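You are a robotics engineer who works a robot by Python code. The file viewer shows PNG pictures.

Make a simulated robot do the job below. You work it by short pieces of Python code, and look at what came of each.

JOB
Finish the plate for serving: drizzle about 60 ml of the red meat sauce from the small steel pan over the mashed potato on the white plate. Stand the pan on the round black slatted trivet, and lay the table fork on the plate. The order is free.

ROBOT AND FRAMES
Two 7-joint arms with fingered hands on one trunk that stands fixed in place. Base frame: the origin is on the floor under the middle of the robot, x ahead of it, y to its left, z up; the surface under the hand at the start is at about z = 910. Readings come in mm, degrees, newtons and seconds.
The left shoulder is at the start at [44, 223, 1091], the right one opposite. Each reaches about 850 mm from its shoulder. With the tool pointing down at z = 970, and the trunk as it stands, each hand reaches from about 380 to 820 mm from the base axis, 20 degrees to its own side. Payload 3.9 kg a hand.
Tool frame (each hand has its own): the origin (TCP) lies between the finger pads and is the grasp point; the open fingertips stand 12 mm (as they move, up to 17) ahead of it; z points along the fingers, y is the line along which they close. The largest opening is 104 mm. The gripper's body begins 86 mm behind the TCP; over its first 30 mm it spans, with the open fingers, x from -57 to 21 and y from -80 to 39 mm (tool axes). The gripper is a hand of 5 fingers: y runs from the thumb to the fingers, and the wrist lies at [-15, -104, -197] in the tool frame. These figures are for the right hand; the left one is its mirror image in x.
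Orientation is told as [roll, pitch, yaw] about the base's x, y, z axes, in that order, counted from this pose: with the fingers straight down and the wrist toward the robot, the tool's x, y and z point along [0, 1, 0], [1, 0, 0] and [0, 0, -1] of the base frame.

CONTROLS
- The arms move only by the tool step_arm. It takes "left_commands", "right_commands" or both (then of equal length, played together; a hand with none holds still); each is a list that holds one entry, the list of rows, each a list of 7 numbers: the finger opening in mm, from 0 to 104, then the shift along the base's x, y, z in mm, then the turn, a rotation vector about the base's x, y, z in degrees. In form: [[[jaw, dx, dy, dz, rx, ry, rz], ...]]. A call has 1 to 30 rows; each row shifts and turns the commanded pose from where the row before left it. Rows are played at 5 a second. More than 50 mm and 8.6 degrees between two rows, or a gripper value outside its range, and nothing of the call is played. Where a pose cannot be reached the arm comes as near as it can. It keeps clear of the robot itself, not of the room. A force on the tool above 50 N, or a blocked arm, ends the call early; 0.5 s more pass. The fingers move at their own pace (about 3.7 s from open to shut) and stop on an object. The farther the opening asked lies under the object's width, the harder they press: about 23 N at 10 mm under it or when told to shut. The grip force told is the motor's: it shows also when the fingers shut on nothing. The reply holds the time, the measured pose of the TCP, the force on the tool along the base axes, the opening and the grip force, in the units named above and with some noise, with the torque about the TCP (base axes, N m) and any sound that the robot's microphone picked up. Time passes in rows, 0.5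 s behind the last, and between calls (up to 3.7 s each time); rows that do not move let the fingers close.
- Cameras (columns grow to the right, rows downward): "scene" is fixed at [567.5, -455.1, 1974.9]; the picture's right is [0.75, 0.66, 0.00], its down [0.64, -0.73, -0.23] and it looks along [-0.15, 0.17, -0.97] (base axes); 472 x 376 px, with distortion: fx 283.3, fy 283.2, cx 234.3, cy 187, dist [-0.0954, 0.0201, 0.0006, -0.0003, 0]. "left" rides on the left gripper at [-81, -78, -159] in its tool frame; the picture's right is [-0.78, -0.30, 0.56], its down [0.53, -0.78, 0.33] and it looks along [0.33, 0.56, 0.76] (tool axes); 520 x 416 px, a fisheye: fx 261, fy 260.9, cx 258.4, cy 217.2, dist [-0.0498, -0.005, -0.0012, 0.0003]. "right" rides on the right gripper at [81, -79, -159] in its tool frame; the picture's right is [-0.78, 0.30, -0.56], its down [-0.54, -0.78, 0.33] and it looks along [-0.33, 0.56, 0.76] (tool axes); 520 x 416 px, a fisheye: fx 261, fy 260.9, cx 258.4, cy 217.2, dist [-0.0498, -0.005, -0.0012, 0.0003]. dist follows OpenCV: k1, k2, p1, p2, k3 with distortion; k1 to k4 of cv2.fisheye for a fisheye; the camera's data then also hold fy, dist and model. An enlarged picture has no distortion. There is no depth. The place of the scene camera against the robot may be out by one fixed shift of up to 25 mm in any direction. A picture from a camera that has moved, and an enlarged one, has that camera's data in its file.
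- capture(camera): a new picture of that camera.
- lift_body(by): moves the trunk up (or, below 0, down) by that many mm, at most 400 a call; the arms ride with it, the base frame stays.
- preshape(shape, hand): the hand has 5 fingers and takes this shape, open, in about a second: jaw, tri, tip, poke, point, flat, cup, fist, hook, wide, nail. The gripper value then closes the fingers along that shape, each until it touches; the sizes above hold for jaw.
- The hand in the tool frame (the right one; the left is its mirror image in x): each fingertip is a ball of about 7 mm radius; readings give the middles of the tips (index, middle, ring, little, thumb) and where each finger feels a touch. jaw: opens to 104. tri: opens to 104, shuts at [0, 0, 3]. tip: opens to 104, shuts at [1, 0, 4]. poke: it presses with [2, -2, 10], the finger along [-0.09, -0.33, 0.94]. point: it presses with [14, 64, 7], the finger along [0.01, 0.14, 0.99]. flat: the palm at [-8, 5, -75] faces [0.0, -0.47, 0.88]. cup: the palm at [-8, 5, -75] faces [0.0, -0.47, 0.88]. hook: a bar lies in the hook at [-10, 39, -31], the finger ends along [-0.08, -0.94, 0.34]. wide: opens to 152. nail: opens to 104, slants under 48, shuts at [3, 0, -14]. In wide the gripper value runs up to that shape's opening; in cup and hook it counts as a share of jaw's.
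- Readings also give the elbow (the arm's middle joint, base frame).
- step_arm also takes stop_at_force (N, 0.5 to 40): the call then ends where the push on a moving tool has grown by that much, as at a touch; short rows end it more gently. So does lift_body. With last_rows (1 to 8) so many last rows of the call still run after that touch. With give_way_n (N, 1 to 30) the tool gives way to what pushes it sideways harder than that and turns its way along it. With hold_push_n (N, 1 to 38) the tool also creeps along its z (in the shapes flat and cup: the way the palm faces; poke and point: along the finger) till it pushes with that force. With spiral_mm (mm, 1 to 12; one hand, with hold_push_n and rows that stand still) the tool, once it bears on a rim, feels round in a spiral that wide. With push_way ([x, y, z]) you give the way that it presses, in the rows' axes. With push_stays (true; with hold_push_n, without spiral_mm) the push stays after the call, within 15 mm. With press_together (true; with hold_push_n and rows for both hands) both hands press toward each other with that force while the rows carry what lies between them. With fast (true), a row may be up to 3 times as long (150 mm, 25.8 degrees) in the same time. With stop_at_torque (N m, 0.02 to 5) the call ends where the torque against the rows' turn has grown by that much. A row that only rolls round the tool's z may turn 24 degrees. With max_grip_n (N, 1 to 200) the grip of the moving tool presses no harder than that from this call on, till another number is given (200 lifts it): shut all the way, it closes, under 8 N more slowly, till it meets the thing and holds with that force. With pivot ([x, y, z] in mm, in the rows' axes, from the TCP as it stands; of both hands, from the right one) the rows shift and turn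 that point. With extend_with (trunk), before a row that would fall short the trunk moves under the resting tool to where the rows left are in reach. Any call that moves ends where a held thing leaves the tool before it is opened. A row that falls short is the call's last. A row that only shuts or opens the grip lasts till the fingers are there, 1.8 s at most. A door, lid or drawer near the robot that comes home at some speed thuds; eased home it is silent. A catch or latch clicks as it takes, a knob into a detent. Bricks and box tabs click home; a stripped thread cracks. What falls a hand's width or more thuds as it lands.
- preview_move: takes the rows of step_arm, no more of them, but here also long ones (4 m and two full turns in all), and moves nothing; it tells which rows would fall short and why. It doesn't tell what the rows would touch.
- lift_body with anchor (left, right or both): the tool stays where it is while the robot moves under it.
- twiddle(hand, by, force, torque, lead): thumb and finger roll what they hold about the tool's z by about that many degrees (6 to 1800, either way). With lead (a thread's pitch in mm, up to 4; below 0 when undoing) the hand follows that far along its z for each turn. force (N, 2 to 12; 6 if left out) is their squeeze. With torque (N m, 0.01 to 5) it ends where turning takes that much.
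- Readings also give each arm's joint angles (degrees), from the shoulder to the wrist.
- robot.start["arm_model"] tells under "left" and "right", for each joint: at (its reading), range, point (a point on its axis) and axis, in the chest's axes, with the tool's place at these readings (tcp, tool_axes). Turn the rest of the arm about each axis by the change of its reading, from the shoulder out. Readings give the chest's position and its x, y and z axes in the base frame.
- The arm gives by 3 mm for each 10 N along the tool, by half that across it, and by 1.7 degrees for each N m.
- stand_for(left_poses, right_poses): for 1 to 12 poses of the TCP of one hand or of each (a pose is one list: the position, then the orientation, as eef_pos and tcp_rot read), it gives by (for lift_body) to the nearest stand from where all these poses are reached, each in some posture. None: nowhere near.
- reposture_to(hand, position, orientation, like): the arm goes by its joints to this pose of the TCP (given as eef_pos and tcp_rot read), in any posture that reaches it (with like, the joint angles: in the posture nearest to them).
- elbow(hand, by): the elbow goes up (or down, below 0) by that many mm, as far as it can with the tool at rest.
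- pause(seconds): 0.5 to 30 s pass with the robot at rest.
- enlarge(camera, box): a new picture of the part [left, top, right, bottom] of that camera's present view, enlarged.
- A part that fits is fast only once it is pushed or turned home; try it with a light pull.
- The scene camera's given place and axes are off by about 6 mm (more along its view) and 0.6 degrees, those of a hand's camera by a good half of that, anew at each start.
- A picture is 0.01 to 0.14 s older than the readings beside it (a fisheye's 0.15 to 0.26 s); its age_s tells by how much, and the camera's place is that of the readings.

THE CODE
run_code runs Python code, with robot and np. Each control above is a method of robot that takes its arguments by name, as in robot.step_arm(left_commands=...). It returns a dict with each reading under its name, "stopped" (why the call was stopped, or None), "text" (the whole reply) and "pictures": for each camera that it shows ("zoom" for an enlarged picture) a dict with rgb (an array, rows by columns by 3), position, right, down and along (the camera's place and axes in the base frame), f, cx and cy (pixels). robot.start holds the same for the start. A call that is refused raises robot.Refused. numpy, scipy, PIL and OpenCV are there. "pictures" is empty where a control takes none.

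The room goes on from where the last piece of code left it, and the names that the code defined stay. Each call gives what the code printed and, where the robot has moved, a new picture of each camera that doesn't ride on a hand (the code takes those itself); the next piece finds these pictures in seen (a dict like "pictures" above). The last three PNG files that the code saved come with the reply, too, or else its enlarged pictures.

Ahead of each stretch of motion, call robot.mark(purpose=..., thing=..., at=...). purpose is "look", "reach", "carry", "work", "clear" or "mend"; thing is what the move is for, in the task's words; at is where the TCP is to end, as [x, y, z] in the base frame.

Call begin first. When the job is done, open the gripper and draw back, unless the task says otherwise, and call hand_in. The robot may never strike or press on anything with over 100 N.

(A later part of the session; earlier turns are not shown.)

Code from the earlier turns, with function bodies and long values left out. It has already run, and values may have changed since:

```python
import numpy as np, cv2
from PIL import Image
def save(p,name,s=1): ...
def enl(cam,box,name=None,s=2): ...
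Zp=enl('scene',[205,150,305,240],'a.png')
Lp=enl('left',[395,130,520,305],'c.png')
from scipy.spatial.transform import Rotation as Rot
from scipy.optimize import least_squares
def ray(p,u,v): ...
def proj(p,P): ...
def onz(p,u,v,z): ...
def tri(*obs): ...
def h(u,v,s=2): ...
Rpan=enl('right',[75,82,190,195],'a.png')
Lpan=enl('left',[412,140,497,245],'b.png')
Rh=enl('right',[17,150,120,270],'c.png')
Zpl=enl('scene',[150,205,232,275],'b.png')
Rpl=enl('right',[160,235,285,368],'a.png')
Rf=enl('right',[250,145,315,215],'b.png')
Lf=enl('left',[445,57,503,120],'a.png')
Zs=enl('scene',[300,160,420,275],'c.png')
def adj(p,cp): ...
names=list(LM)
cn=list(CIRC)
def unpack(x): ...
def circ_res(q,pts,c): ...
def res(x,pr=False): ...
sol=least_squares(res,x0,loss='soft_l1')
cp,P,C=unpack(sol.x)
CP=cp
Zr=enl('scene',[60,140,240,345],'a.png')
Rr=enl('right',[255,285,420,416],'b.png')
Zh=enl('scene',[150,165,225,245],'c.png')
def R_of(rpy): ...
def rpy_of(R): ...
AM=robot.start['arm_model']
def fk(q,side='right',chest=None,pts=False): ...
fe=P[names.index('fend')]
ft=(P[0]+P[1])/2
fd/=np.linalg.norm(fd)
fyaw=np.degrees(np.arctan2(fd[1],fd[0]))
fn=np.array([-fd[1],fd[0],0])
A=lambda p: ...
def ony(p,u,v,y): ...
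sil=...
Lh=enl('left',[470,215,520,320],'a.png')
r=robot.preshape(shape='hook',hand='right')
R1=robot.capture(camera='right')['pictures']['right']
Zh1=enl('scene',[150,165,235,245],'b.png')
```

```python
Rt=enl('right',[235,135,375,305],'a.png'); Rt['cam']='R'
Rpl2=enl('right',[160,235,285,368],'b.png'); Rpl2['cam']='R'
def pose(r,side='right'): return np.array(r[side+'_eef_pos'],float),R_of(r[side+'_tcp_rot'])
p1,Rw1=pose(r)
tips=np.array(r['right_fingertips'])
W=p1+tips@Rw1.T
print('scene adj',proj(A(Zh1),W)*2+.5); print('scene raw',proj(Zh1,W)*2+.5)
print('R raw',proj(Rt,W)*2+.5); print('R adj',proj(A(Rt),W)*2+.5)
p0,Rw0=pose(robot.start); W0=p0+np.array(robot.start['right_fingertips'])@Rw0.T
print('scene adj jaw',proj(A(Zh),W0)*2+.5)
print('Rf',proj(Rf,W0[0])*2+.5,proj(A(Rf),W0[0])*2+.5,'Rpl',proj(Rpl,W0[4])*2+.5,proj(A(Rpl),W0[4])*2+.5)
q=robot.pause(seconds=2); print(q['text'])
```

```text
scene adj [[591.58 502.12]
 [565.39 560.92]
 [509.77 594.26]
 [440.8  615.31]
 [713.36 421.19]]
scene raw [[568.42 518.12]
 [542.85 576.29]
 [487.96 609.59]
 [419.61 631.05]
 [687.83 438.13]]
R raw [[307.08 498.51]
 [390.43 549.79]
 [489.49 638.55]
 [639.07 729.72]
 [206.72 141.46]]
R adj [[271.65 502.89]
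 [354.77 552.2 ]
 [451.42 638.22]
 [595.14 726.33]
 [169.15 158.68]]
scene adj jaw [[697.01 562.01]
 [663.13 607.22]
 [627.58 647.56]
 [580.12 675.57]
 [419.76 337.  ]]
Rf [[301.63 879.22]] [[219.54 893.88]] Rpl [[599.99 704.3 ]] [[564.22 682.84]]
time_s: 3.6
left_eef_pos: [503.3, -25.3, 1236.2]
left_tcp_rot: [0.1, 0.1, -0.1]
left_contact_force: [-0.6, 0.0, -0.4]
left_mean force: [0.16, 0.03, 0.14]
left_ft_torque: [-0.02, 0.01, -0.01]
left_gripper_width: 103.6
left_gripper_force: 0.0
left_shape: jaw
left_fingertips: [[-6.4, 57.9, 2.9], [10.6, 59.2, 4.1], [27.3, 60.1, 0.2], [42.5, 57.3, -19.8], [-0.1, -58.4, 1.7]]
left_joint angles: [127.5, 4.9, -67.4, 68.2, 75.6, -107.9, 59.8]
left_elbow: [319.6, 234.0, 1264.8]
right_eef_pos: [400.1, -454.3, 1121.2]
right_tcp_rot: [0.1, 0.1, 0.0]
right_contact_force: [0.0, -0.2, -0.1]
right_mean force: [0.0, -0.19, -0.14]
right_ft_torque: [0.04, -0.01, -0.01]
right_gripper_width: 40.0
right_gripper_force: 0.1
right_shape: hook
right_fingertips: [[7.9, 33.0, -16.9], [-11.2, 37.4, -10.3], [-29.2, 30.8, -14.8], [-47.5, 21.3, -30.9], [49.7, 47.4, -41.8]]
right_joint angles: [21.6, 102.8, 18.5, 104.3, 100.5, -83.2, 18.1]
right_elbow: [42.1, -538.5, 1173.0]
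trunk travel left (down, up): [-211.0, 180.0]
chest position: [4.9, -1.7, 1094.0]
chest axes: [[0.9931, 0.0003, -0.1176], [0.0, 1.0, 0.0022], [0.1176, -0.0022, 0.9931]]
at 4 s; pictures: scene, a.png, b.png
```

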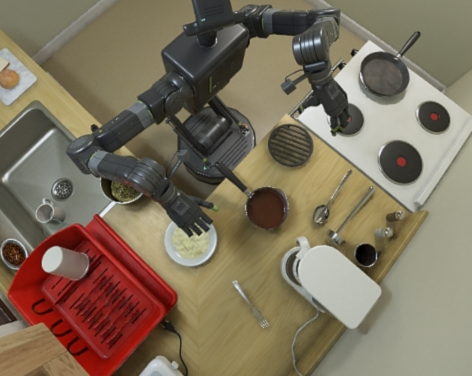

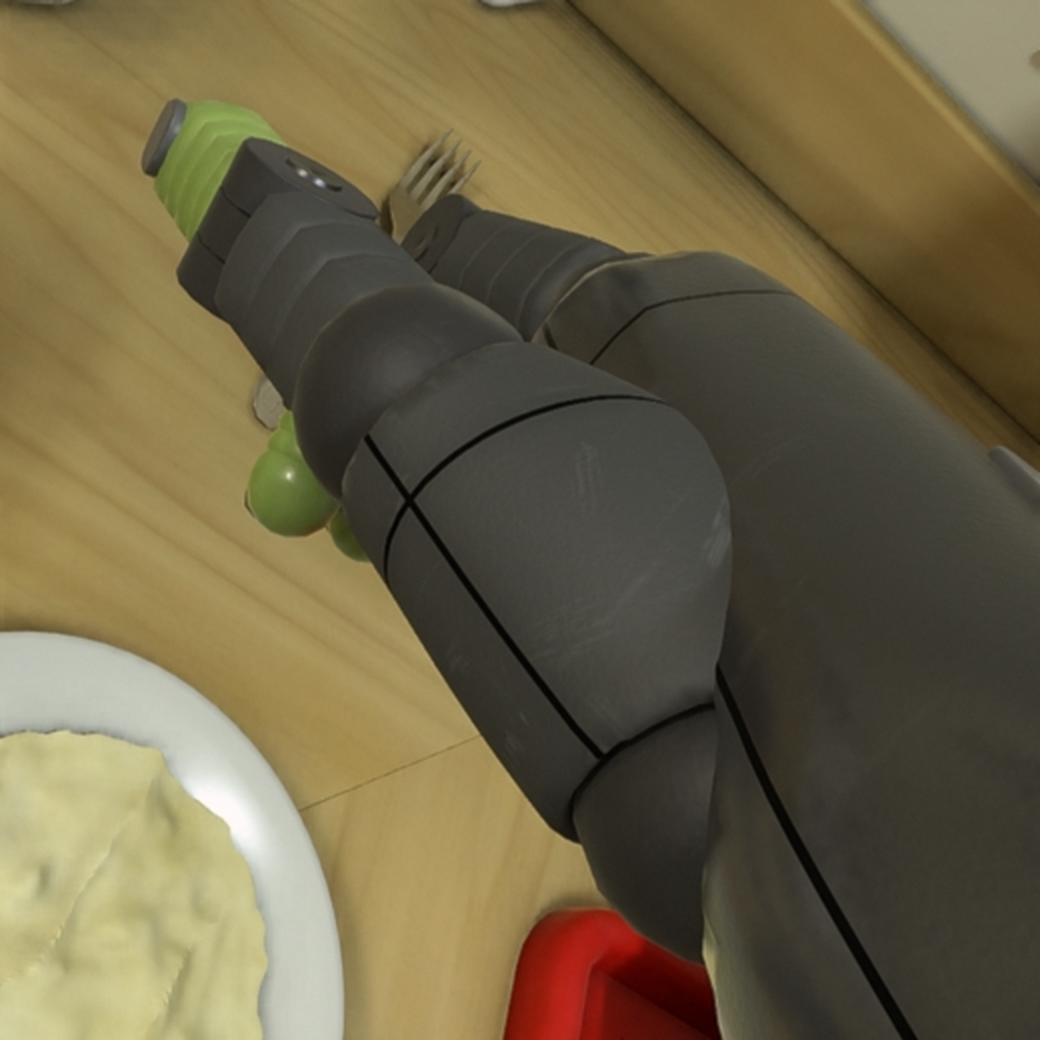

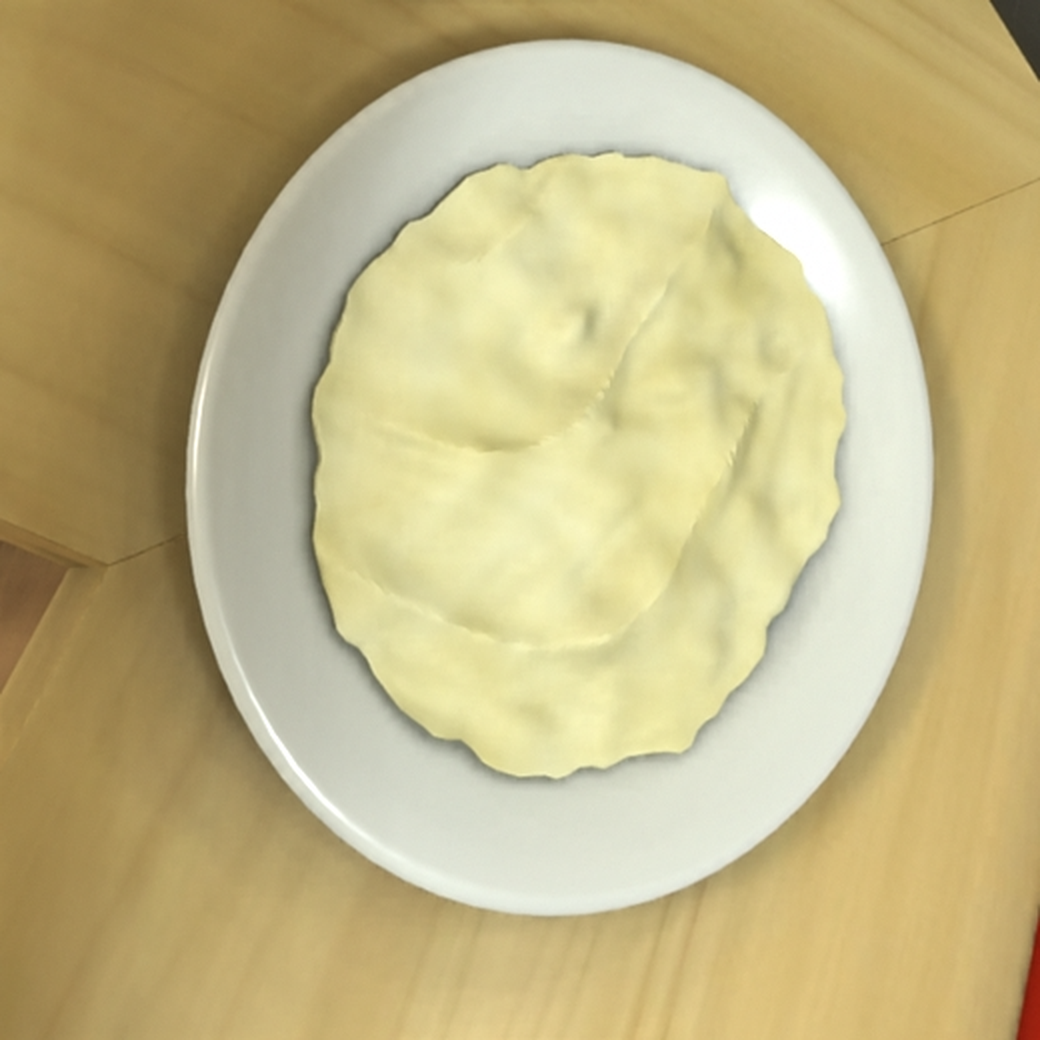

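```python
Zl=enl('scene',[310,80,380,145],'a.png'); Zl['cam']='S'
Lg=enl('left',[215,165,275,235],'b.png'); Lg['cam']='L'
Wq=p1+np.array(q['right_fingertips'])@Rw1.T
pl,Rl=pose(q,'left'); Wl=pl+np.array(q['left_fingertips'])@Rl.T
print(proj(A(Zl),Wl)*2+.5, proj(Lg,Wl)*2+.5, proj(A(Lg),Wl)*2+.5)
```

```text
[[349.43 631.23]
 [392.15 590.09]
 [440.07 540.44]
 [498.08 456.29]
 [  7.2  334.98]] [[ 571.91  557.45]
 [ 364.01  703.7 ]
 [ 118.58  817.  ]
 [-291.29  881.39]
 [1195.67 2689.17]] [[ 563.15  531.11]
 [ 351.94  680.57]
 [ 102.39  795.98]
 [-316.46  860.73]
 [1194.52 2713.12]]
at 4 s; pictures: a.png, b.png
```

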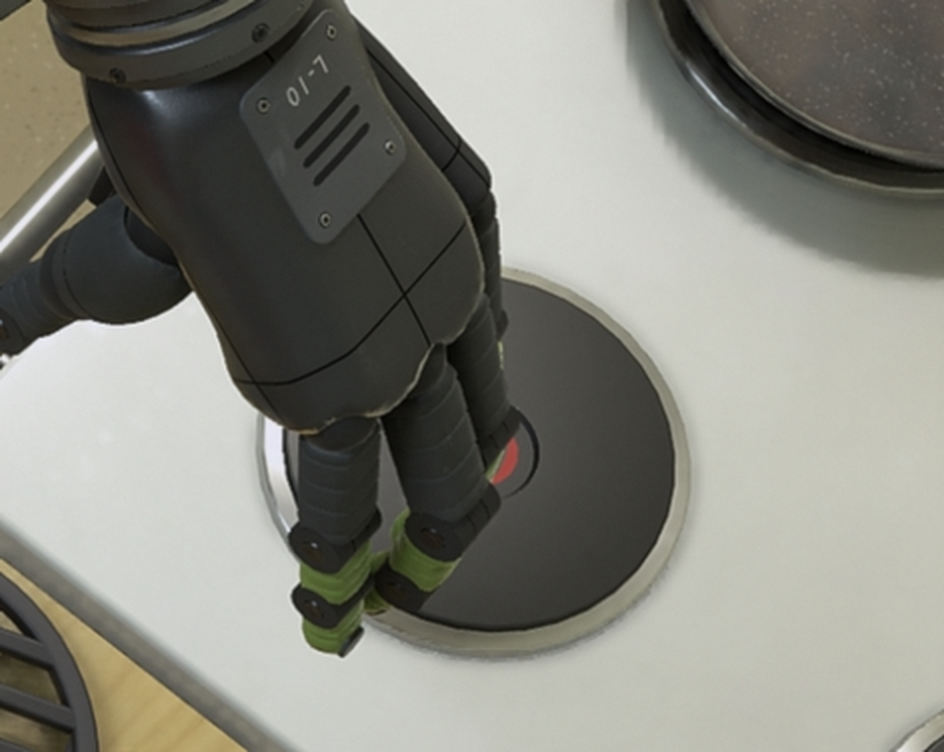

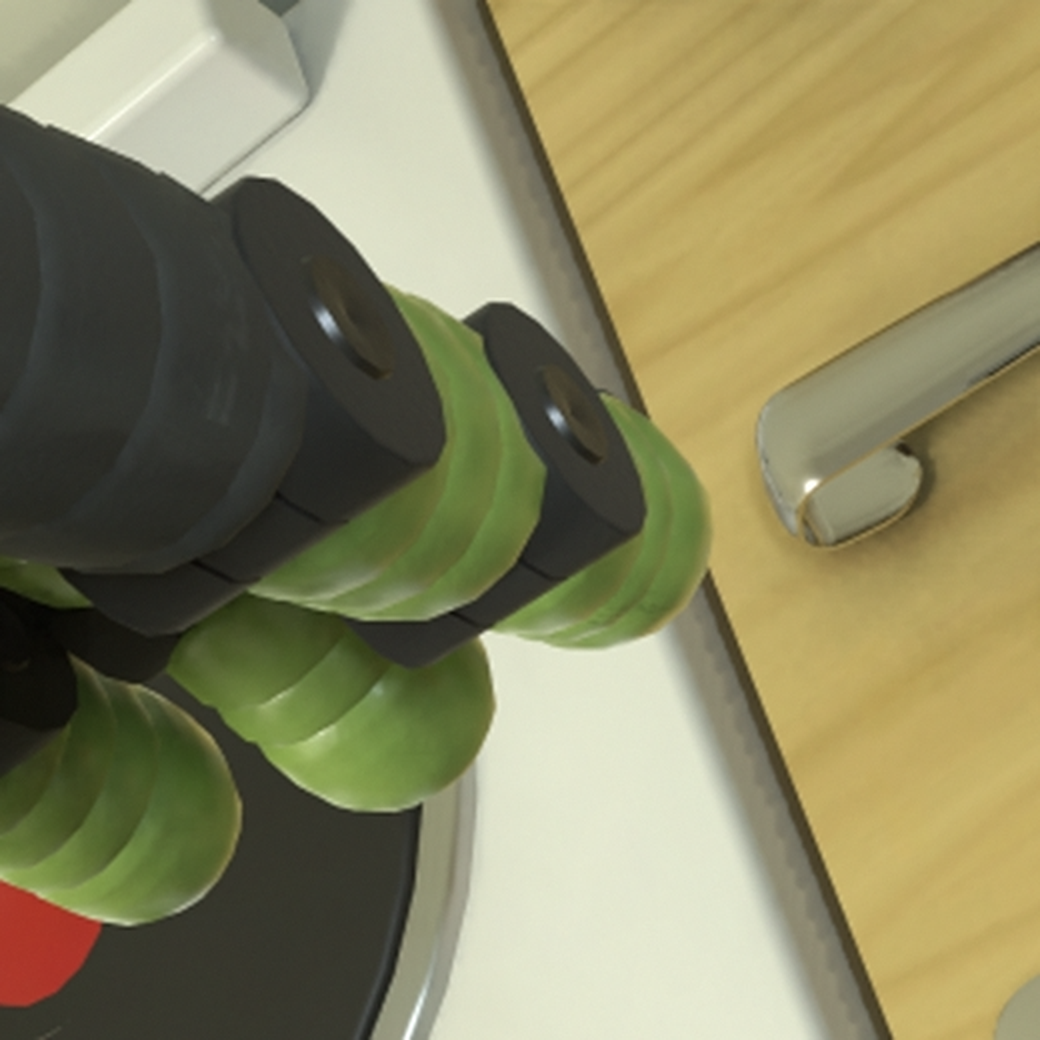

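```python
KN=[(Lg,(386,702),Wl[1],1.0),(Lg,(130,812),Wl[2],1.0),(Lg,(595,535),Wl[0],1.5),(Rt,(293,490),Wq[0],1.0),(Rt,(205,148),Wq[4],1.5),(Rf,(296,895),W0[0],1.5),
    (Zh1,(703,414),W[4],2.0),(Zl,(330,630),Wl[0],2.0),(Zh,(685,552),W0[0],2.0)]
def res2(x):
    r=list(res(x)); cp,P_,C_=unpack(x)
    for p,uv,X,s in KN:
        o,d=ray(adj(p,cp),*h(*uv)); r+=list(np.cross(X-o,d)/s)
    return np.array(r)
sol=least_squares(res2,sol.x,loss='soft_l1',f_scale=2.5); CP,P,C=unpack(sol.x)
print(sol.cost,CP)
for n,X in zip(names,P): print(n,X)
for n,X in zip(cn,C): print(n,X)
print(res2(sol.x)[-27:].reshape(-1,3))
U=np.array([0,0.882,0.471]);N=np.array([0,-0.471,0.882]);PALM=np.array([0,5,-75.])
def xun(t): t=np.atleast_2d(t)-PALM; return np.stack([t[:,0],t@U,t@N],1)
def tool(X,p=p1,R=Rw1): return (X-p)@R
for nm,a,b in [('thumbIP side',(652,381),(315,175)),('thumbMCP',(553,347),(405,393)),('thumbCMC',(435,315),(690,830)),('idxPIP side',(664,515),(425,240))]:
    X,e=tri((A(Zh1),*h(*a)),(A(Rt),*h(*b))); print(nm,xun(tool(X)),e)
for nm,a,b in [('L idx PIP',(313,548),(350,315)),('L idx DIP',(313,607),(575,413))]:
    X,e=tri((A(Zl),*h(*a)),(A(Lg),*h(*b))); print(nm,xun(tool(X,pl,Rl)),e)
print(xun(np.array(q['left_fingertips'])),xun(np.array(q['right_fingertips'])))
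def onplane(p,uv,n0):
    o,d=ray(A(p),*h(*uv)); o=tool(o); d=d@Rw1; t=(n0-(o-PALM)@N)/(d@N); return xun(o+t*d)
for uv in [(645,532),(613,603),(546,638),(456,652)]: print('PIP',onplane(Zh1,uv,0))
for uv in [(555,450),(515,505),(450,555),(380,572)]: print('MCP',onplane(Zh1,uv,-10))
```

```text
43.7594623311018 {'S': (array([  2.5 , -11.45,  -8.66]), array([0.2 , 0.19, 0.18])), 'L': (array([ 3.88,  3.18, -5.43]), array([ 0.37, -0.  ,  0.04])), 'R': (array([-0.98, -0.46,  2.51]), array([ 0.1 , -0.24, -0.35]))}
tineL [ 821.83 -569.4   919.79]
tineR [ 817.48 -588.11  920.29]
groove [ 678.7  -548.32  917.45]
fend [ 630.15 -536.09  910.63]
fneck [ 745.25 -562.88  920.69]
froot [ 778.95 -569.63  911.62]
hole [ 318.79 -271.3  1017.32]
corner [354.15 100.53 909.11]
spoon [700.16  81.86 912.38]
spoonneck [ 713.63 -102.23  927.47]
mash [ 489.44 -536.52  926.81]
junc [ 451.99 -270.82  979.22]
splash [ 983.58   94.57 1011.36]
rim [ 548.75 -271.08  986.18   75.62]
sauce [ 548.68 -271.13  943.68   69.09]
bottom [ 548.59 -270.81  911.95   70.9 ]
plate [ 415.96 -531.12  929.28   95.39]
trivet [456.09  -1.26 921.57  90.93]
[[ 0.06  0.83  0.53]
 [ 0.08  0.38  0.33]
 [ 0.06  0.02  0.06]
 [ 0.62 -0.61  0.78]
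 [-0.67 -1.44 -0.34]
 [-1.16 -0.22 -0.86]
 [-0.44  0.31  0.09]
 [-0.61 -0.27 -0.15]
 [-0.34  0.92  0.07]]
thumbIP side [[43.67 29.29 -4.39]] [1.3, 1.3]
thumbMCP [[31.15  0.5  -0.29]] [1.2, 1.2]
thumbCMC [[ 11.44 -36.69  -0.79]] [6.2, 6.2]
idxPIP side [[17.38 62.64  0.58]] [1.2, 1.2]
L idx PIP [[-17.05  51.2   15.44]] [0.0, 0.0]
L idx DIP [[-15.02  70.44  32.63]] [0.0, 0.0]
[[ -6.4   83.35  43.79]
 [ 10.6   85.06  44.24]
 [ 27.3   84.02  40.37]
 [ 42.5   72.13  24.05]
 [ -0.1  -19.79  97.51]] [[  7.9   52.06  38.06]
 [-11.2   59.05  41.81]
 [-29.2   51.11  40.94]
 [-47.5   35.15  31.22]
 [ 49.7   53.03   9.31]]
PIP [[10.86 62.08  0.  ]]
PIP [[-11.23  69.8   -0.  ]]
PIP [[-32.21  61.36  -0.  ]]
PIP [[-52.68  43.25  -0.  ]]
MCP [[ 10.22  20.18 -10.  ]]
MCP [[ -9.37  22.58 -10.  ]]
MCP [[-32.54  18.28 -10.  ]]
MCP [[-49.32   6.18 -10.  ]]
at 4 s; pictures: none, as the robot has not moved
```

```python
from scipy.spatial.transform import Slerp
def unit(v): v=np.array(v,float); return v/np.linalg.norm(v)
def rv(ax,deg): return Rot.from_rotvec(unit(ax)*np.radians(deg)).as_matrix()
PF=np.stack([[1,0,0],U,N],1)   # palm frame axes in tool frame
PAN0=np.array([548.3,-271.2,909.5])
hd=unit([-1,0,0.288]); hm=unit([-0.288,0,-1])
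def hpt(X): return np.array([X,-271.3,972.9+0.288*(452-X)])
def grasp_pose(phi=5,Xl=432,lit=(-48,3,11),thb=(35,12,21),back=0):
    a=unit(np.array(thb)-lit); n_=unit(np.array([0,0,1.])-a*a[2]); b=np.cross(n_,a)
    Hp=np.stack([a,b,n_],1); Hw=np.stack([hd,np.cross(hm,hd),hm],1)
    R=rv(hd,phi)@Hw@Hp.T@PF.T
    p=hpt(Xl)-hm*back-R@(PALM+PF@np.array(lit,float))
    return p,R
pg,Rg=grasp_pose(); print(pg,rpy_of(Rg),'wrist',pg+Rg@[-15,-104,-197],'u',Rg@U,'n',Rg@N,'cam',pg+Rg@[81,-79,-159])
def rows_from(p,R,poses,jaws):
    rows=[]
    for (q_,Q),j in zip(poses,jaws):
        rows.append([float(j),*map(float,q_-p),*map(float,np.degrees(Rot.from_matrix(Q@R.T).as_rotvec()))]); p,R=q_,Q
    return rows
def hand_for(panp,panR,rel):  # rel: tool pose in the pan frame
    return panp+panR@rel[0],panR@rel[1]
rel=(pg-PAN0,Rg)
LIP=np.array([0,82.5,76.5])
def pour_pose(lip,yaw,tilt):
    Rp_=rv([0,0,1],yaw)@rv([1,0,0],-tilt); return np.array(lip,float)-Rp_@LIP,Rp_
for yaw in (0,-25,-45):
    pp=hand_for(*pour_pose([416,-531,1015],yaw,33),rel); tp=hand_for(np.array([456,-1,925]),rv([0,0,1],20),rel)
    print(yaw,'pan',pour_pose([416,-531,1015],yaw,33)[0],'tcp',pp[0],'wrist',pp[0]+pp[1]@[-15,-104,-197],'cam',pp[0]+pp[1]@[81,-79,-159])
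    pv=robot.preview_move(right_commands=[rows_from(p1,Rw1,[grasp_pose(back=80),(pg,Rg),(pg+[0,0,100],Rg),pp,(pg+[0,0,100],Rg),tp],[104]*6)])
    print(pv['text'])
print(pv.keys())
```

```text
[ 362.4  -253.26  943.72] [ 25.5  -23.31  85.38] wrist [ 447.27 -423.95 1059.9 ] u [-0.12  0.99 -0.04] n [-0.39 -0.09 -0.92] cam [ 346.22 -395.55 1076.26]
0 pan [ 416.   -641.86  995.77] tcp [ 230.1  -608.17 1014.7 ] wrist [ 314.97 -688.05 1205.11] cam [ 213.92 -655.32 1203.36]
right hand would fall short: row 6 (row 6: joint 1, 5 at its end (1 is at the shoulder); short by 13.0 mm and 2.0 degrees; another posture of the arm reaches the last pose; with extend_with the robot looks for a place from which the rows are in reach)
right fingertips at the last pose, as now bent (base frame): [[268.0, -24.0, 992.0], [279.0, -11.0, 980.0], [298.0, -10.0, 975.0], [324.0, -16.0, 977.0], [242.0, -33.0, 1034.0]]
-25 pan [ 369.15 -631.47  995.77] tcp [ 214.9  -522.38 1014.7 ] wrist [ 258.06 -630.64 1205.11] cam [ 180.32 -558.27 1203.36]
right hand would fall short: row 4, 5 (row 4: joint 1, 6 at its end (1 is at the shoulder); short by 49.0 mm and 7.0 degrees; another posture of the arm reaches the last pose; with extend_with the robot looks for a place from which the rows are in reach)
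right fingertips at the last pose, as now bent (base frame): [[268.0, -24.0, 992.0], [279.0, -11.0, 980.0], [298.0, -10.0, 975.0], [324.0, -16.0, 977.0], [242.0, -33.0, 1034.0]]
-45 pan [ 337.61 -609.39  995.77] tcp [ 229.98 -454.12 1014.7 ] wrist [ 233.51 -570.61 1205.11] cam [ 185.21 -476.01 1203.36]
every row is in reach
right fingertips at the last pose, as now bent (base frame): [[268.0, -24.0, 992.0], [279.0, -11.0, 980.0], [298.0, -10.0, 975.0], [324.0, -16.0, 977.0], [242.0, -33.0, 1034.0]]
dict_keys(['stopped', 'text', 'every row is in reach', 'right fingertips at the last pose, as now bent (base frame)', 'pictures'])
at 4 s; pictures: scene
```

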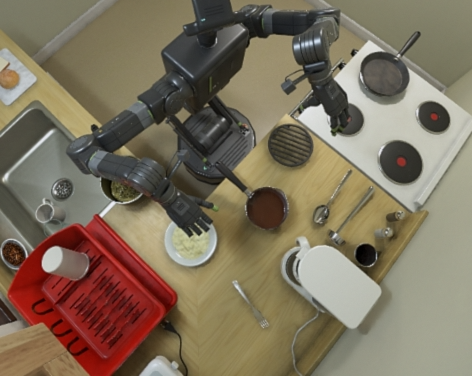

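```python
RNG=np.array(AM['right']['range'])
def err(q,p,R,chest=None):
    a,b=fk(q,chest=chest); return np.concatenate([p-a,200*Rot.from_matrix(R@b.T).as_rotvec()])
def ik(q,p,R,chest=None,it=30):
    q=np.array(q,float)
    for _ in range(it):
        e=err(q,p,R,chest)
        if np.linalg.norm(e)<0.3: break
        J=np.stack([(e-err(q+np.eye(7)[i]*0.1,p,R,chest))/0.1 for i in range(7)],1)
        free=np.ones(7,bool)
        for k in range(3):
            Jf=J*free; dq=Jf.T@np.linalg.solve(Jf@Jf.T+0.05*np.eye(6),e)
            bad=((q+dq<RNG[:,0])|(q+dq>RNG[:,1]))&free
            if not bad.any(): break
            free&=~bad
        q=np.clip(q+np.clip(dq,-10,10),RNG[:,0],RNG[:,1])
    return q,np.linalg.norm(err(q,p,R,chest))
def interp(a,b,n):
    s=Slerp([0,1],Rot.from_matrix([a[1],b[1]])); return [(a[0]+(b[0]-a[0])*t,s(t).as_matrix()) for t in np.linspace(0,1,n+1)[1:]]
def follow(q,keys,chest=None,n=8):
    for a,b in zip(keys[:-1],keys[1:]):
        for p_,R_ in interp(a,b,n): q,e=ik(q,p_,R_,chest)
        J=fk(q,chest=chest,pts=True)[2]; print(q.round(0),round(e,1),'elbow',J[3].round(0),'wrist',J[5].round(0))
    return q
q0=np.array(q['right_joint angles'])
for yaw in (0,-25,-45):
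    print(yaw)
    pp=hand_for(*pour_pose([416,-531,1015],yaw,33),rel); tp=hand_for(np.array([456,-1,925]),rv([0,0,1],10),rel)
    follow(q0,[(p1,Rw1),grasp_pose(back=80),(pg,Rg),(pg+[0,0,70],Rg),pp,(pg+[0,0,70],Rg),tp])
```

```text
0
[-62. 113.  70.  90. 163. -86. -63.] 0.0 elbow [ 181. -517. 1136.] wrist [ 470. -424. 1137.]
[-65. 110.  62.  96. 161. -80. -73.] 0.2 elbow [ 168. -525. 1120.] wrist [ 447. -425. 1060.]
[-58. 110.  65.  96. 163. -84. -63.] 0.1 elbow [ 161. -525. 1137.] wrist [ 447. -424. 1130.]
[   6.  116.  -20.   66.  140. -113. -104.] 0.1 elbow [  64. -520. 1227.] wrist [ 315. -688. 1205.]
[-59. 109.  67.  96. 163. -84. -63.] 0.0 elbow [ 162. -525. 1134.] wrist [ 447. -424. 1130.]
[-66. 134.  67. 122. 163. -43. -58.] 3.1 elbow [ 277. -443. 1155.] wrist [ 381. -169. 1079.]
-25
[-62. 113.  70.  90. 163. -86. -63.] 0.0 elbow [ 181. -517. 1136.] wrist [ 470. -424. 1137.]
[-65. 110.  62.  96. 161. -80. -73.] 0.2 elbow [ 168. -525. 1120.] wrist [ 447. -425. 1060.]
[-58. 110.  65.  96. 163. -84. -63.] 0.1 elbow [ 161. -525. 1137.] wrist [ 447. -424. 1130.]
[ -41.   75.   78.   95.  120. -114.  -41.] 47.9 elbow [  -4. -543. 1040.] wrist [ 251. -616. 1187.]
[-63. 109.  72.  96. 161. -85. -62.] 0.0 elbow [ 162. -526. 1127.] wrist [ 447. -424. 1130.]
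[-66. 134.  67. 122. 163. -43. -58.] 3.1 elbow [ 277. -443. 1155.] wrist [ 381. -169. 1079.]
-45
[-62. 113.  70.  90. 163. -86. -63.] 0.0 elbow [ 181. -517. 1136.] wrist [ 470. -424. 1137.]
[-65. 110.  62.  96. 161. -80. -73.] 0.2 elbow [ 168. -525. 1120.] wrist [ 447. -425. 1060.]
[-58. 110.  65.  96. 163. -84. -63.] 0.1 elbow [ 161. -525. 1137.] wrist [ 447. -424. 1130.]
[ -39.   72.   81.  106.  122. -112.  -16.] 0.0 elbow [ -13. -540. 1031.] wrist [ 233. -571. 1205.]
[-50. 108.  59. 100. 159. -81. -61.] 21.6 elbow [ 146. -529. 1146.] wrist [ 429. -419. 1147.]
[-50. 135.  58. 130. 159. -33. -50.] 45.9 elbow [ 254. -440. 1217.] wrist [ 340. -167. 1117.]
at 4 s; pictures: none, as the robot has not moved
```

```python
def sweep(q,p,R,chest=None,step=6,n=40,pr=True):
    q,e=ik(q,p,R,chest,it=80)
    if e>1: print('  unreachable',q.round(0),round(e)); return None
    out=[q]
    for sg in (1,-1):
        qq=q.copy(); prev=None
        for k in range(n):
            e0=err(qq,p,R,chest); J=np.stack([(e0-err(qq+np.eye(7)[i]*0.1,p,R,chest))/0.1 for i in range(7)],1)
            v=np.linalg.svd(J)[2][-1]
            if prev is None: v=v*sg*np.sign(v[0])
            elif v@prev<0: v=-v
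            prev=v; q2=qq+v*step
            if (q2<RNG[:,0]).any() or (q2>RNG[:,1]).any(): break
            qq,e=ik(q2,p,R,chest)
            out=out+[qq] if sg>0 else [qq]+out
    mg=[np.min(np.minimum(x-RNG[:,0],RNG[:,1]-x)) for x in out]; b=int(np.argmax(mg))
    if pr:
        for nm,x in (('end',out[0]),('best %d'%mg[b],out[b]),('end',out[-1])): print('  ',nm,x.round(0),fk(x,chest=chest,pts=True)[2][3].round(0))
    return out[b]
print('grasp'); qg=sweep([-65,110,62,96,161,-80,-73],pg,Rg)
for yaw in (20,10,0,-10,-45,-60):
    print('pour',yaw); sweep([6,116,-20,66,140,-113,-104] if yaw>-20 else [-20,120,20,100,120,-100,-40],*hand_for(*pour_pose([416,-531,1008],yaw,35),rel))
for yaw in (-20,0,20,45,70):
    print('trivet',yaw); sweep(qg,*hand_for(np.array([456,-1,925]),rv([0,0,1],yaw),rel))
```

```text
grasp
   end [-65. 110.  62.  96. 161. -80. -72.] [ 168. -525. 1120.]
   best 1 [-62. 110.  57.  96. 163. -79. -74.] [ 169. -523. 1127.]
   end [-62. 110.  57.  96. 163. -79. -74.] [ 169. -523. 1127.]
pour 20
   end [ -31.  132.  -31.   45.  162. -110. -148.] [ 188. -471. 1248.]
   best 4 [ -30.  131.  -27.   45.  158. -110. -146.] [ 182. -476. 1246.]
   end [ -26.  124.  -12.   45.  143. -114. -139.] [ 157. -496. 1231.]
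pour 10
   end [ -20.  133.  -34.   57.  163. -106. -135.] [ 154. -471. 1274.]
   best 7 [ -16.  129.  -28.   57.  155. -107. -130.] [ 137. -484. 1265.]
   end [  -9.  118.  -12.   57.  138. -114. -119.] [ 103. -513. 1230.]
pour 0
   end [  -9.  133.  -38.   68.  163. -101. -121.] [ 115. -471. 1291.]
   best 10 [  -2.  126.  -30.   68.  152. -105. -113.] [  88. -493. 1270.]
   end [   9.  114.  -19.   68.  136. -113. -101.] [  57. -524. 1218.]
pour -10
   end [   4.  132.  -39.   77.  161.  -97. -106.] [  71. -475. 1297.]
   best 12 [  12.  125.  -34.   77.  151. -101.  -97.] [  44. -498. 1268.]
   end [  35.  108.  -29.   77.  131. -114.  -80.] [  15. -537. 1178.]
pour -45
   end [ 29. 136. -45. 106. 163. -74. -61.] [ -28. -461. 1303.]
   best 25 [ 66. 116. -52. 106. 137. -90. -33.] [ -60. -525. 1165.]
   end [ 150.  108. -106.  106.  120. -115.  -13.] [  -1. -540. 1020.]
pour -60
   end [-63.  72.  98. 115. 122. -95.  -0.] [ -33. -540. 1065.]
   best 16 [-49.  72.  88. 115. 119. -99.   2.] [ -22. -541. 1045.]
   end [  -3.   67.   56.  115.  112. -115.   10.] [  35. -530.  976.]
trivet -20
  unreachable [-62. 120.  70.  96. 163. -67. -45.] 283
trivet 0
   end [-66. 136.  67. 127. 160. -28. -50.] [ 283. -437. 1157.]
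   best 0 [-66. 136.  67. 127. 160. -28. -50.] [ 283. -437. 1157.]
   end [-64. 137.  65. 127. 164. -27. -54.] [ 282. -434. 1166.]
trivet 20
  unreachable [-61. 135.  64. 119. 163. -54. -63.] 21
trivet 45
  unreachable [-62. 142.  62. 100. 163. -87. -82.] 23
trivet 70
  unreachable [-62. 110.  72. 113. 148. -93. -97.] 173
at 4 s; pictures: none, as the robot has not moved
```

```python
def grasp2(phi,idx_front,Xc=405,lit=(-48,3,11),thb=(35,12,21),back=0):
    # phi: roll about the handle, 0 = palm down, positive lifts the wrist
    a=unit(np.array(thb)-lit); n_=unit(np.array([0,0,1.])-a*a[2]); b=np.cross(n_,a)
    d=-hd if idx_front else hd
    Hp=np.stack([a,b,n_],1); Hw=np.stack([d,np.cross(hm,d),hm],1)
    R=rv(d,phi)@Hw@Hp.T@PF.T
    mid=np.array(lit)+a*30
    return hpt(Xc)-R@N*back-R@(PALM+PF@mid),R
def reach(q,a,b,chest=None,n=10):
    for p_,R_ in interp(a,b,n): q,e=ik(q,p_,R_,chest)
    return q
def study(g,qs,pyaws,tyaws,lipz=1008):
    rel=(g[0]-PAN0,g[1]); print(' grasp rpy',rpy_of(g[1]),'wrist',g[0]+g[1]@[-15,-104,-197])
    qg=sweep(qs,*g,step=10,n=20)
    if qg is None: return
    for y in pyaws:
        pp=hand_for(*pour_pose([416,-531,lipz],y,35),rel); print(' pour',y); sweep(reach(qg,g,pp),*pp,step=10,n=20)
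    for y in tyaws:
        tp=hand_for(np.array([456,-1,925]),rv([0,0,1],y),rel); print(' trivet',y); sweep(reach(qg,g,tp),*tp,step=10,n=20)
print('a flipped'); study(grasp2(5,False),[-65,110,62,96,-19,80,107],(-10,-35),(10,45))
print('a 20'); g=grasp2(20,False); study(g,reach(q0,(p1,Rw1),g),(-35,),(0,30,))
print('b'); g=grasp2(145,True); study(g,reach(q0,(p1,Rw1),g),(0,-30,),(20,45))
print("c'"); g=grasp2(35,True); study(g,reach(q0,(p1,Rw1),g),(0,),(60,))
```

```text
a flipped
 grasp rpy [ 25.5  -23.31  85.38] wrist [ 449.1  -423.95 1059.38]
   end [-65. 110.  62.  95. -19.  80. 107.] [ 169. -524. 1120.]
   best 23 [-42. 121.  26.  95.  -2.  77.  92.] [ 187. -500. 1192.]
   end [-35. 147.  -6.  95.  27.  83.  63.] [ 242. -403. 1279.]
 pour -10
   end [-16. 145. -53.  77.   4.  95.  53.] [ 155. -422. 1326.]
   best 16 [  7. 129. -37.  77. -23.  99.  78.] [  60. -486. 1285.]
   end [ 33. 108. -28.  77. -48. 114.  99.] [  17. -536. 1182.]
 pour -35
   end [  8. 146. -50.  98.  -0.  79.  89.] [  52. -420. 1352.]
   best 24 [ 46. 121. -44.  98. -35.  91. 125.] [ -42. -512. 1219.]
   end [122. 105. -87.  98. -56. 115. 148.] [ -15. -544. 1063.]
 trivet 10
   end [-63. 136.  63. 121. -12.  43. 116.] [ 279. -438. 1166.]
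   best 7 [-56. 139.  54. 121.  -1.  42. 106.] [ 278. -424. 1199.]
   end [-46. 146.  41. 121.  17.  43.  89.] [ 275. -393. 1248.]
 trivet 45
   end [-66. 144.  63.  96. -14.  90.  96.] [ 308. -402. 1163.]
   best 1 [-62. 146.  56.  96. -10.  89.  92.] [ 308. -393. 1183.]
   end [-62. 146.  56.  96. -10.  89.  92.] [ 308. -393. 1183.]
a 20
 grasp rpy [24.86 -8.91 89.73] wrist [ 459.25 -397.45 1094.65]
   end [-62. 113.  63.  96. 150. -84. -63.] [ 183. -516. 1135.]
   best 9 [-56. 115.  55.  96. 152. -82. -66.] [ 184. -513. 1149.]
   end [-43. 121.  34.  96. 162. -78. -75.] [ 191. -496. 1195.]
 pour -35
  unreachable [ -32.   80.   64.  102.  114. -112.  -25.] 74
 trivet 0
   end [-63. 141.  71. 123. 145. -40. -29.] [ 295. -415. 1175.]
   best 5 [-59. 142.  66. 123. 150. -38. -33.] [ 293. -410. 1193.]
   end [-52. 145.  58. 123. 162. -35. -44.] [ 287. -396. 1226.]
 trivet 30
   end [-65. 141.  70. 108. 154. -75. -61.] [ 298. -415. 1167.]
   best 4 [-60. 142.  64. 108. 158. -74. -65.] [ 295. -409. 1188.]
   end [-56. 144.  58. 108. 162. -72. -70.] [ 293. -400. 1208.]
b
 grasp rpy [-141.34   60.58  115.43] wrist [ 393.39 -441.14 1026.29]
  unreachable [-51.  96.  50. 111. 161. -55. 112.] 31
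c'
 grasp rpy [ -6.98   6.71 -89.64] wrist [ 424.53 -180.25 1134.41]
   end [ -63.  135.   73.  112.   94. -113.  150.] [ 275. -441. 1168.]
   best 8 [ -53.  138.   60.  112.   99. -104.  149.] [ 269. -429. 1210.]
   end [-40. 147.  41. 112. 107. -90. 145.] [ 257. -391. 1273.]
 pour 0
   end [  3. 142. -29. 124.  64. -78. 130.] [  78. -434. 1339.]
   best 19 [ 15. 125. -27. 124.  56. -95. 120.] [  34. -495. 1272.]
   end [  45.  105.  -40.  124.   40. -114.  103.] [   9. -542. 1158.]
 trivet 60
  unreachable [ -61.  146.   82.  129.   84. -102.  119.] 19
at 4 s; pictures: none, as the robot has not moved
```

```python
print('coffee lid tab',tri((A(Zs),*h(45,610)),(A(Lf),*h(350,546))),tri((A(Zs),*h(97,548)),(A(Lf),*h(243,642))))
pg,Rg=grasp_pose(phi=5,Xl=434)
pre=(pg+np.array([0,0,75.]),Rg)
qpre=sweep([-42,121,26,95,-2,77,92],*pre)
for t in np.linspace(0,1,9):
    a,b,J=fk(q0+(qpre-q0)*t,pts=True); print(a.round(0),'knuckle',(a+b@[0,74,-30]).round(0),'cam',(a+b@[81,-79,-159]).round(0),'elbow',J[3].round(0))
```

```text
coffee lid tab (array([ 698.17, -358.68, 1185.05]), [1.1, 1.1]) (array([ 698.12, -323.8 , 1184.45]), [0.2, 0.2])
   end [-65. 109.  75.  95. -19.  86. 120.] [ 164. -526. 1124.]
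   best 29 [-36. 117.  35.  95.  -5.  82. 105.] [ 164. -509. 1195.]
   end [-25. 145.  -4.  95.  24.  88.  75.] [ 200. -413. 1306.]
[ 399. -451. 1124.] knuckle [ 473. -451. 1154.] cam [ 320. -369. 1283.] elbow [  42. -540. 1171.]
[ 480. -469. 1154.] knuckle [ 539. -478. 1207.] cam [ 366. -373. 1280.] elbow [  50. -538. 1181.]
[ 541. -467. 1197.] knuckle [ 581. -475. 1265.] cam [ 393. -370. 1279.] elbow [  61. -534. 1190.]
[ 578. -433. 1232.] knuckle [ 600. -434. 1309.] cam [ 402. -359. 1270.] elbow [  75. -531. 1197.]
[ 588. -371. 1242.] knuckle [ 598. -365. 1321.] cam [ 395. -347. 1249.] elbow [  90. -527. 1202.]
[ 568. -299. 1215.] knuckle [ 573. -287. 1294.] cam [ 378. -342. 1218.] elbow [ 107. -523. 1205.]
[ 519. -244. 1155.] knuckle [ 525. -222. 1232.] cam [ 359. -352. 1187.] elbow [ 126. -519. 1205.]
[ 446. -226. 1081.] knuckle [ 459. -189. 1151.] cam [ 347. -373. 1163.] elbow [ 145. -514. 1201.]
[ 364. -253. 1018.] knuckle [ 382. -197. 1072.] cam [ 348. -396. 1151.] elbow [ 164. -509. 1195.]
at 4 s; pictures: none, as the robot has not moved
```

```python
def show(r,side='right'):
    print('t',r['time_s'],'stopped',r['stopped'])
    for k,v in r.items():
        if k.startswith(side) or k not in ('text','pictures','time_s','stopped') and not k.startswith(('left','right')): print(' ',k,v)
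robot.mark(purpose='reach',thing='small steel pan',at=[float(x) for x in pg])
r=robot.reposture_to(hand='right',position=[float(x) for x in pre[0]],orientation=[float(x) for x in rpy_of(Rg)],like=[float(x) for x in qpre])
show(r); print(pre[0],rpy_of(Rg))
CMD=[pre[0].copy(),Rg.copy()]
R2=robot.capture(camera='right')['pictures']['right']; save(R2,'a.png',2)
Z2=enl('scene',[185,130,305,240],'b.png'); Z2['cam']='S'
L2=enl('left',[440,170,520,300],'c.png'); L2['cam']='L'
```

```text
t 8.0 stopped None
  right_eef_pos [365.5, -253.9, 1016.8]
  right_tcp_rot [25.3, -23.3, 85.3]
  right_contact_force [0.1, 0.4, -0.3]
  right_ft_torque [-0.03, 0.01, 0.0]
  right_gripper_width 40.0
  right_gripper_force 0.0
  right_shape hook
  right_fingertips [[7.9, 33.0, -16.9], [-11.2, 37.4, -10.3], [-29.2, 30.8, -14.8], [-47.5, 21.3, -30.9], [49.7, 47.5, -40.7]]
  right_joint angles [-34.6, 118.2, 31.8, 95.5, -3.9, 81.8, 103.8]
  right_elbow [166.4, -508.2, 1203.8]
  trunk travel left (down, up) [-211.0, 180.0]
  chest position [5.9, -2.4, 1094.2]
  chest axes [[0.993, 0.0002, -0.1184], [0.0, 1.0, 0.0019], [0.1184, -0.0019, 0.993]]
[ 364.4  -253.26 1018.14] [ 25.5  -23.31  85.38]
at 8 s; pictures: scene, a.png, b.png, c.png
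```

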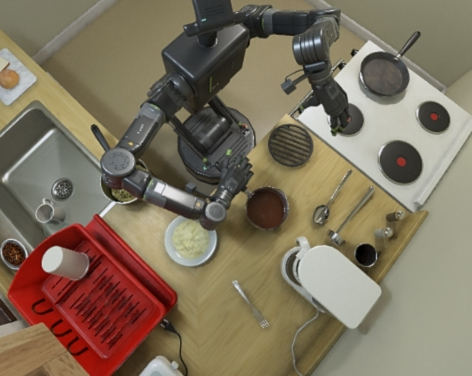

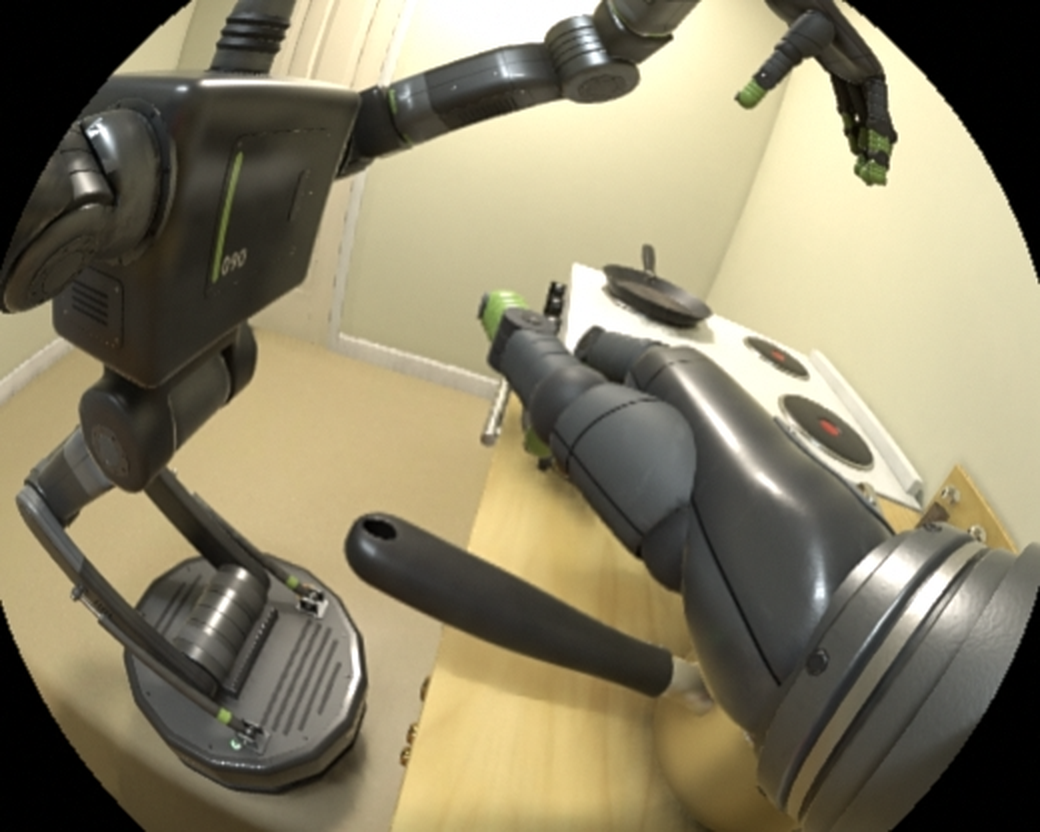

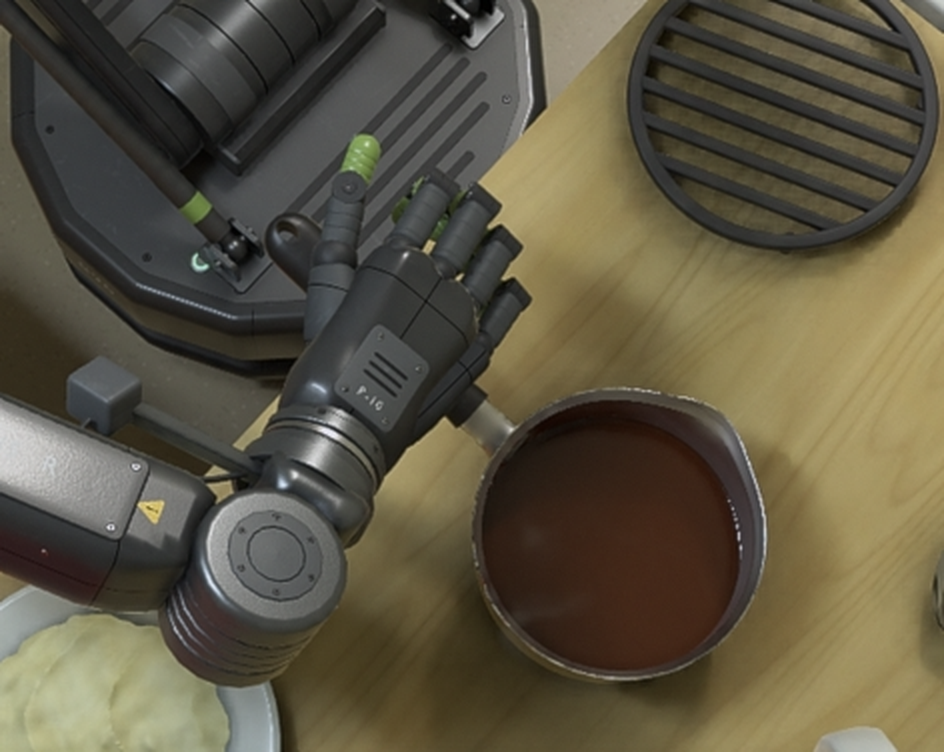

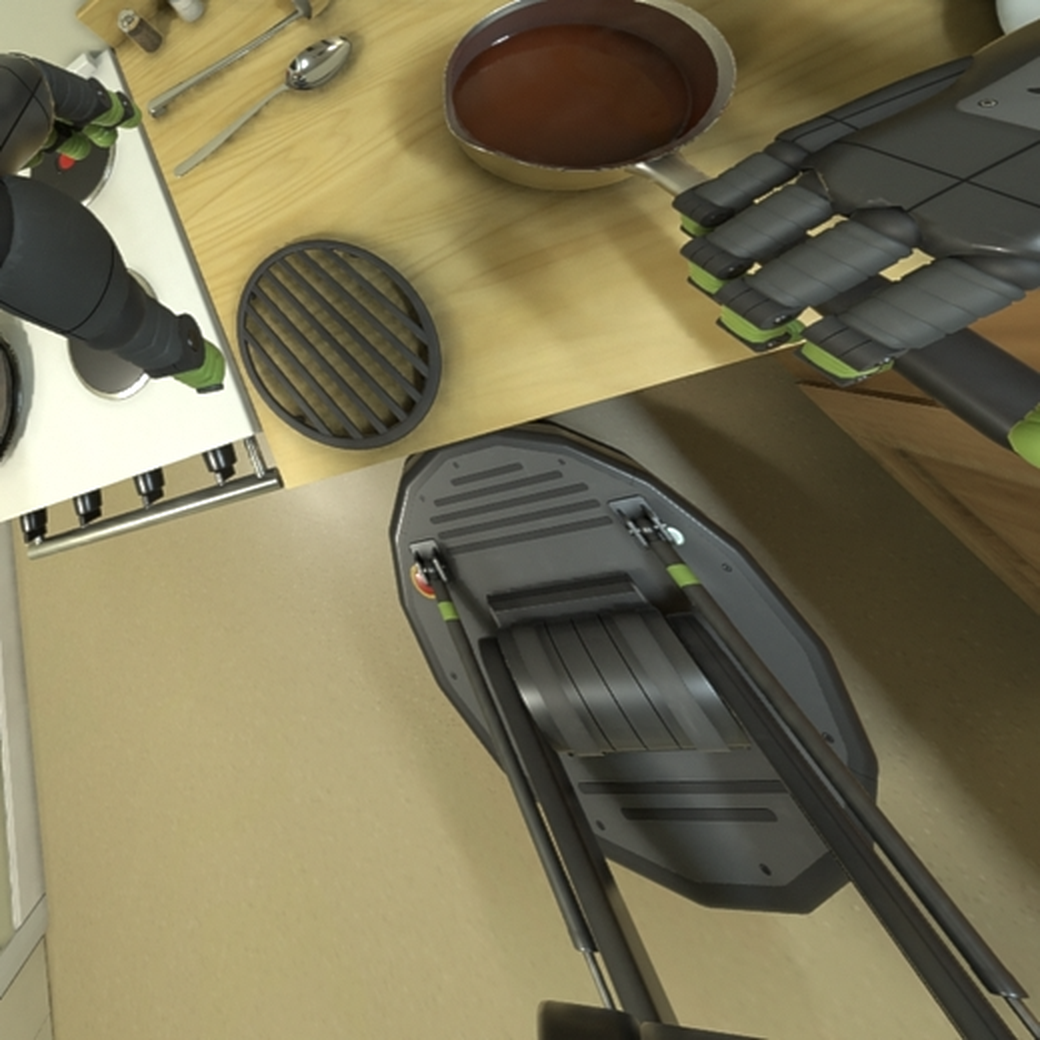

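```python
tR=Rw0.T@CP['R'][0]; rR=Rw0.T@CP['R'][1]
def AR(p,R): return adj({**p,'cam':'R'},{'R':(R@tR,R@rR)})
def overlay(p,curves,name,s=2):
    im=cv2.resize(np.asarray(p['rgb']).astype(np.uint8),None,fx=s,fy=s,interpolation=cv2.INTER_CUBIC)
    for c in curves:
        c=np.atleast_2d(c); ok=(c-p['position'])@p['along']>1
        for u,v in (proj(p,c)[ok]+.5)*s-.5:
            if abs(u)<5000 and abs(v)<5000: cv2.circle(im,(int(round(u)),int(round(v))),2,(0,255,255),-1)
    Image.fromarray(im).save(name)
p2,Rw2=pose(r)
Rs=AR(enl('right',[165,235,370,370]),Rw2)
overlay(Rs,[[hpt(x) for x in range(312,453,10)],P[names.index('hole')]],'a.png')
```

```text
at 8 s; pictures: a.png
```

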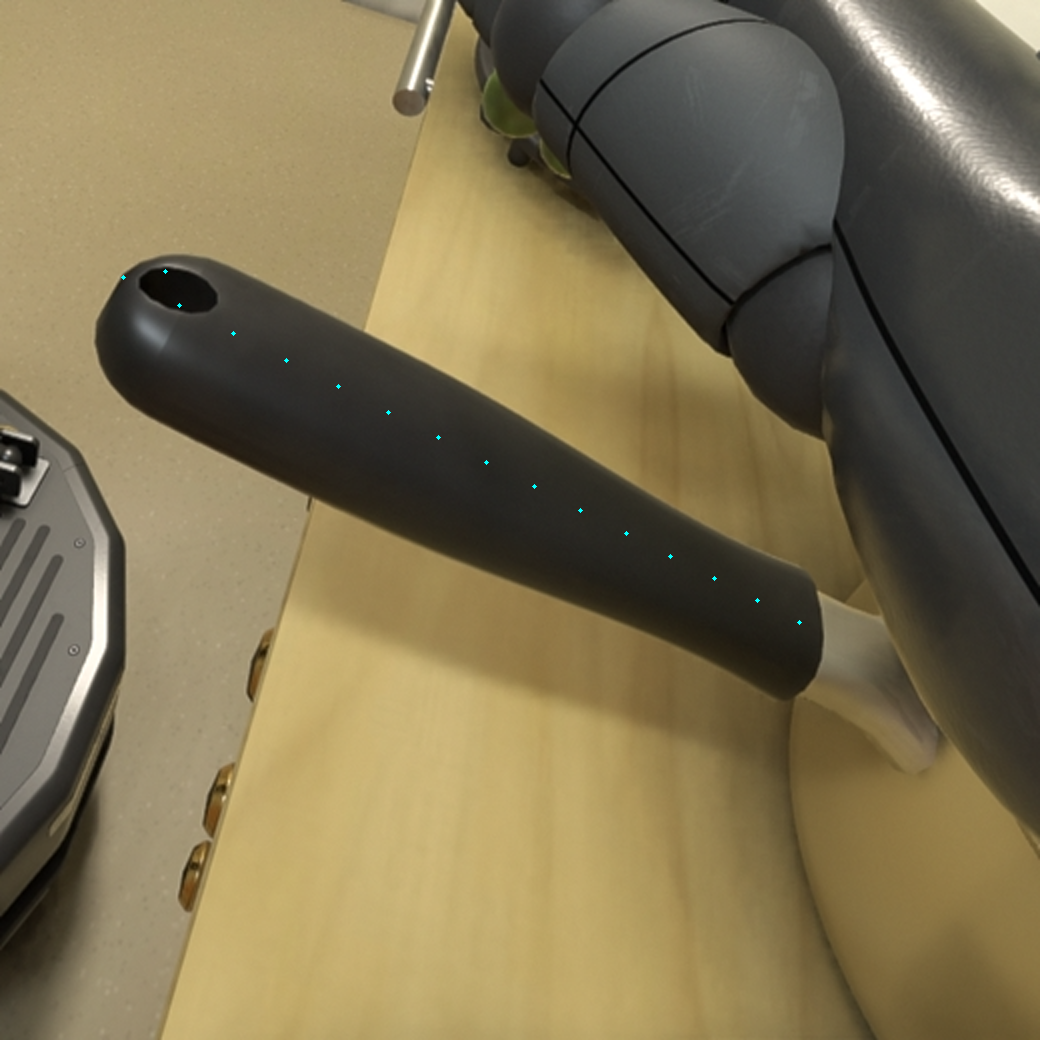

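```python
print(tri((Rs,*h(178,290)),(A(Rh),*h(222,808)),(A(Zp),*h(161,113))))
SIL=[(A(Rh),sil['R'][1]+sil['R'][2][:-1]),(A(Zp),sil['S'][1]+sil['S'][2]),(A(Lpan),[(698,885),(780,942),(900,1038),(832,822),(930,893),(1038,955)]),(A(Lh),[(800,218),(950,326),(850,155),(1000,247)]),
     (Rs,[(230,265),(365,331),(460,383),(560,441),(660,501),(740,544),(805,570),(160,423),(230,459),(313,498),(420,544),(530,588),(640,628),(720,665),(780,699)])]
xs=np.array([310,340,370,400,430,455.])
def hres(x):
    y0,dy,z0,sl=x[:4]; a=x[4:10]; b=x[10:16]; out=[]
    for p,pts in SIL:
        for uv in pts:
            o,d=ray(p,*h(*uv)); c0=np.array([452,y0,z0]); ax=unit([-1,dy,sl])
            n=unit(np.cross(d,ax)); dist=abs((o-c0)@n)
            s=np.linalg.lstsq(np.stack([ax,-d],1),o-c0,rcond=None)[0][0]; X=452+ax[0]*s
            up=unit(np.cross([0,1,0],ax))
            out.append(dist-np.hypot(np.interp(X,xs,a)*n[1],np.interp(X,xs,b)*(n@up)))
    return np.concatenate([out,np.diff(a)*0.1,np.diff(b)*0.1])
s_=least_squares(hres,[-271,0,972,0.27]+[14]*6+[9]*6); print(s_.x.round(3).tolist(),s_.fun.std())
```

```text
(array([ 319.13, -269.95, 1013.03]), [2.1, 0.4, 1.7])
[-271.059, 0.002, 969.938, 0.26, 13.877, 15.653, 15.568, 13.944, 11.636, 12.193, 13.404, 14.514, 12.423, 10.619, 8.288, 11.987] 0.5172874870264738
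at 8 s; pictures: none, as the robot has not moved
```

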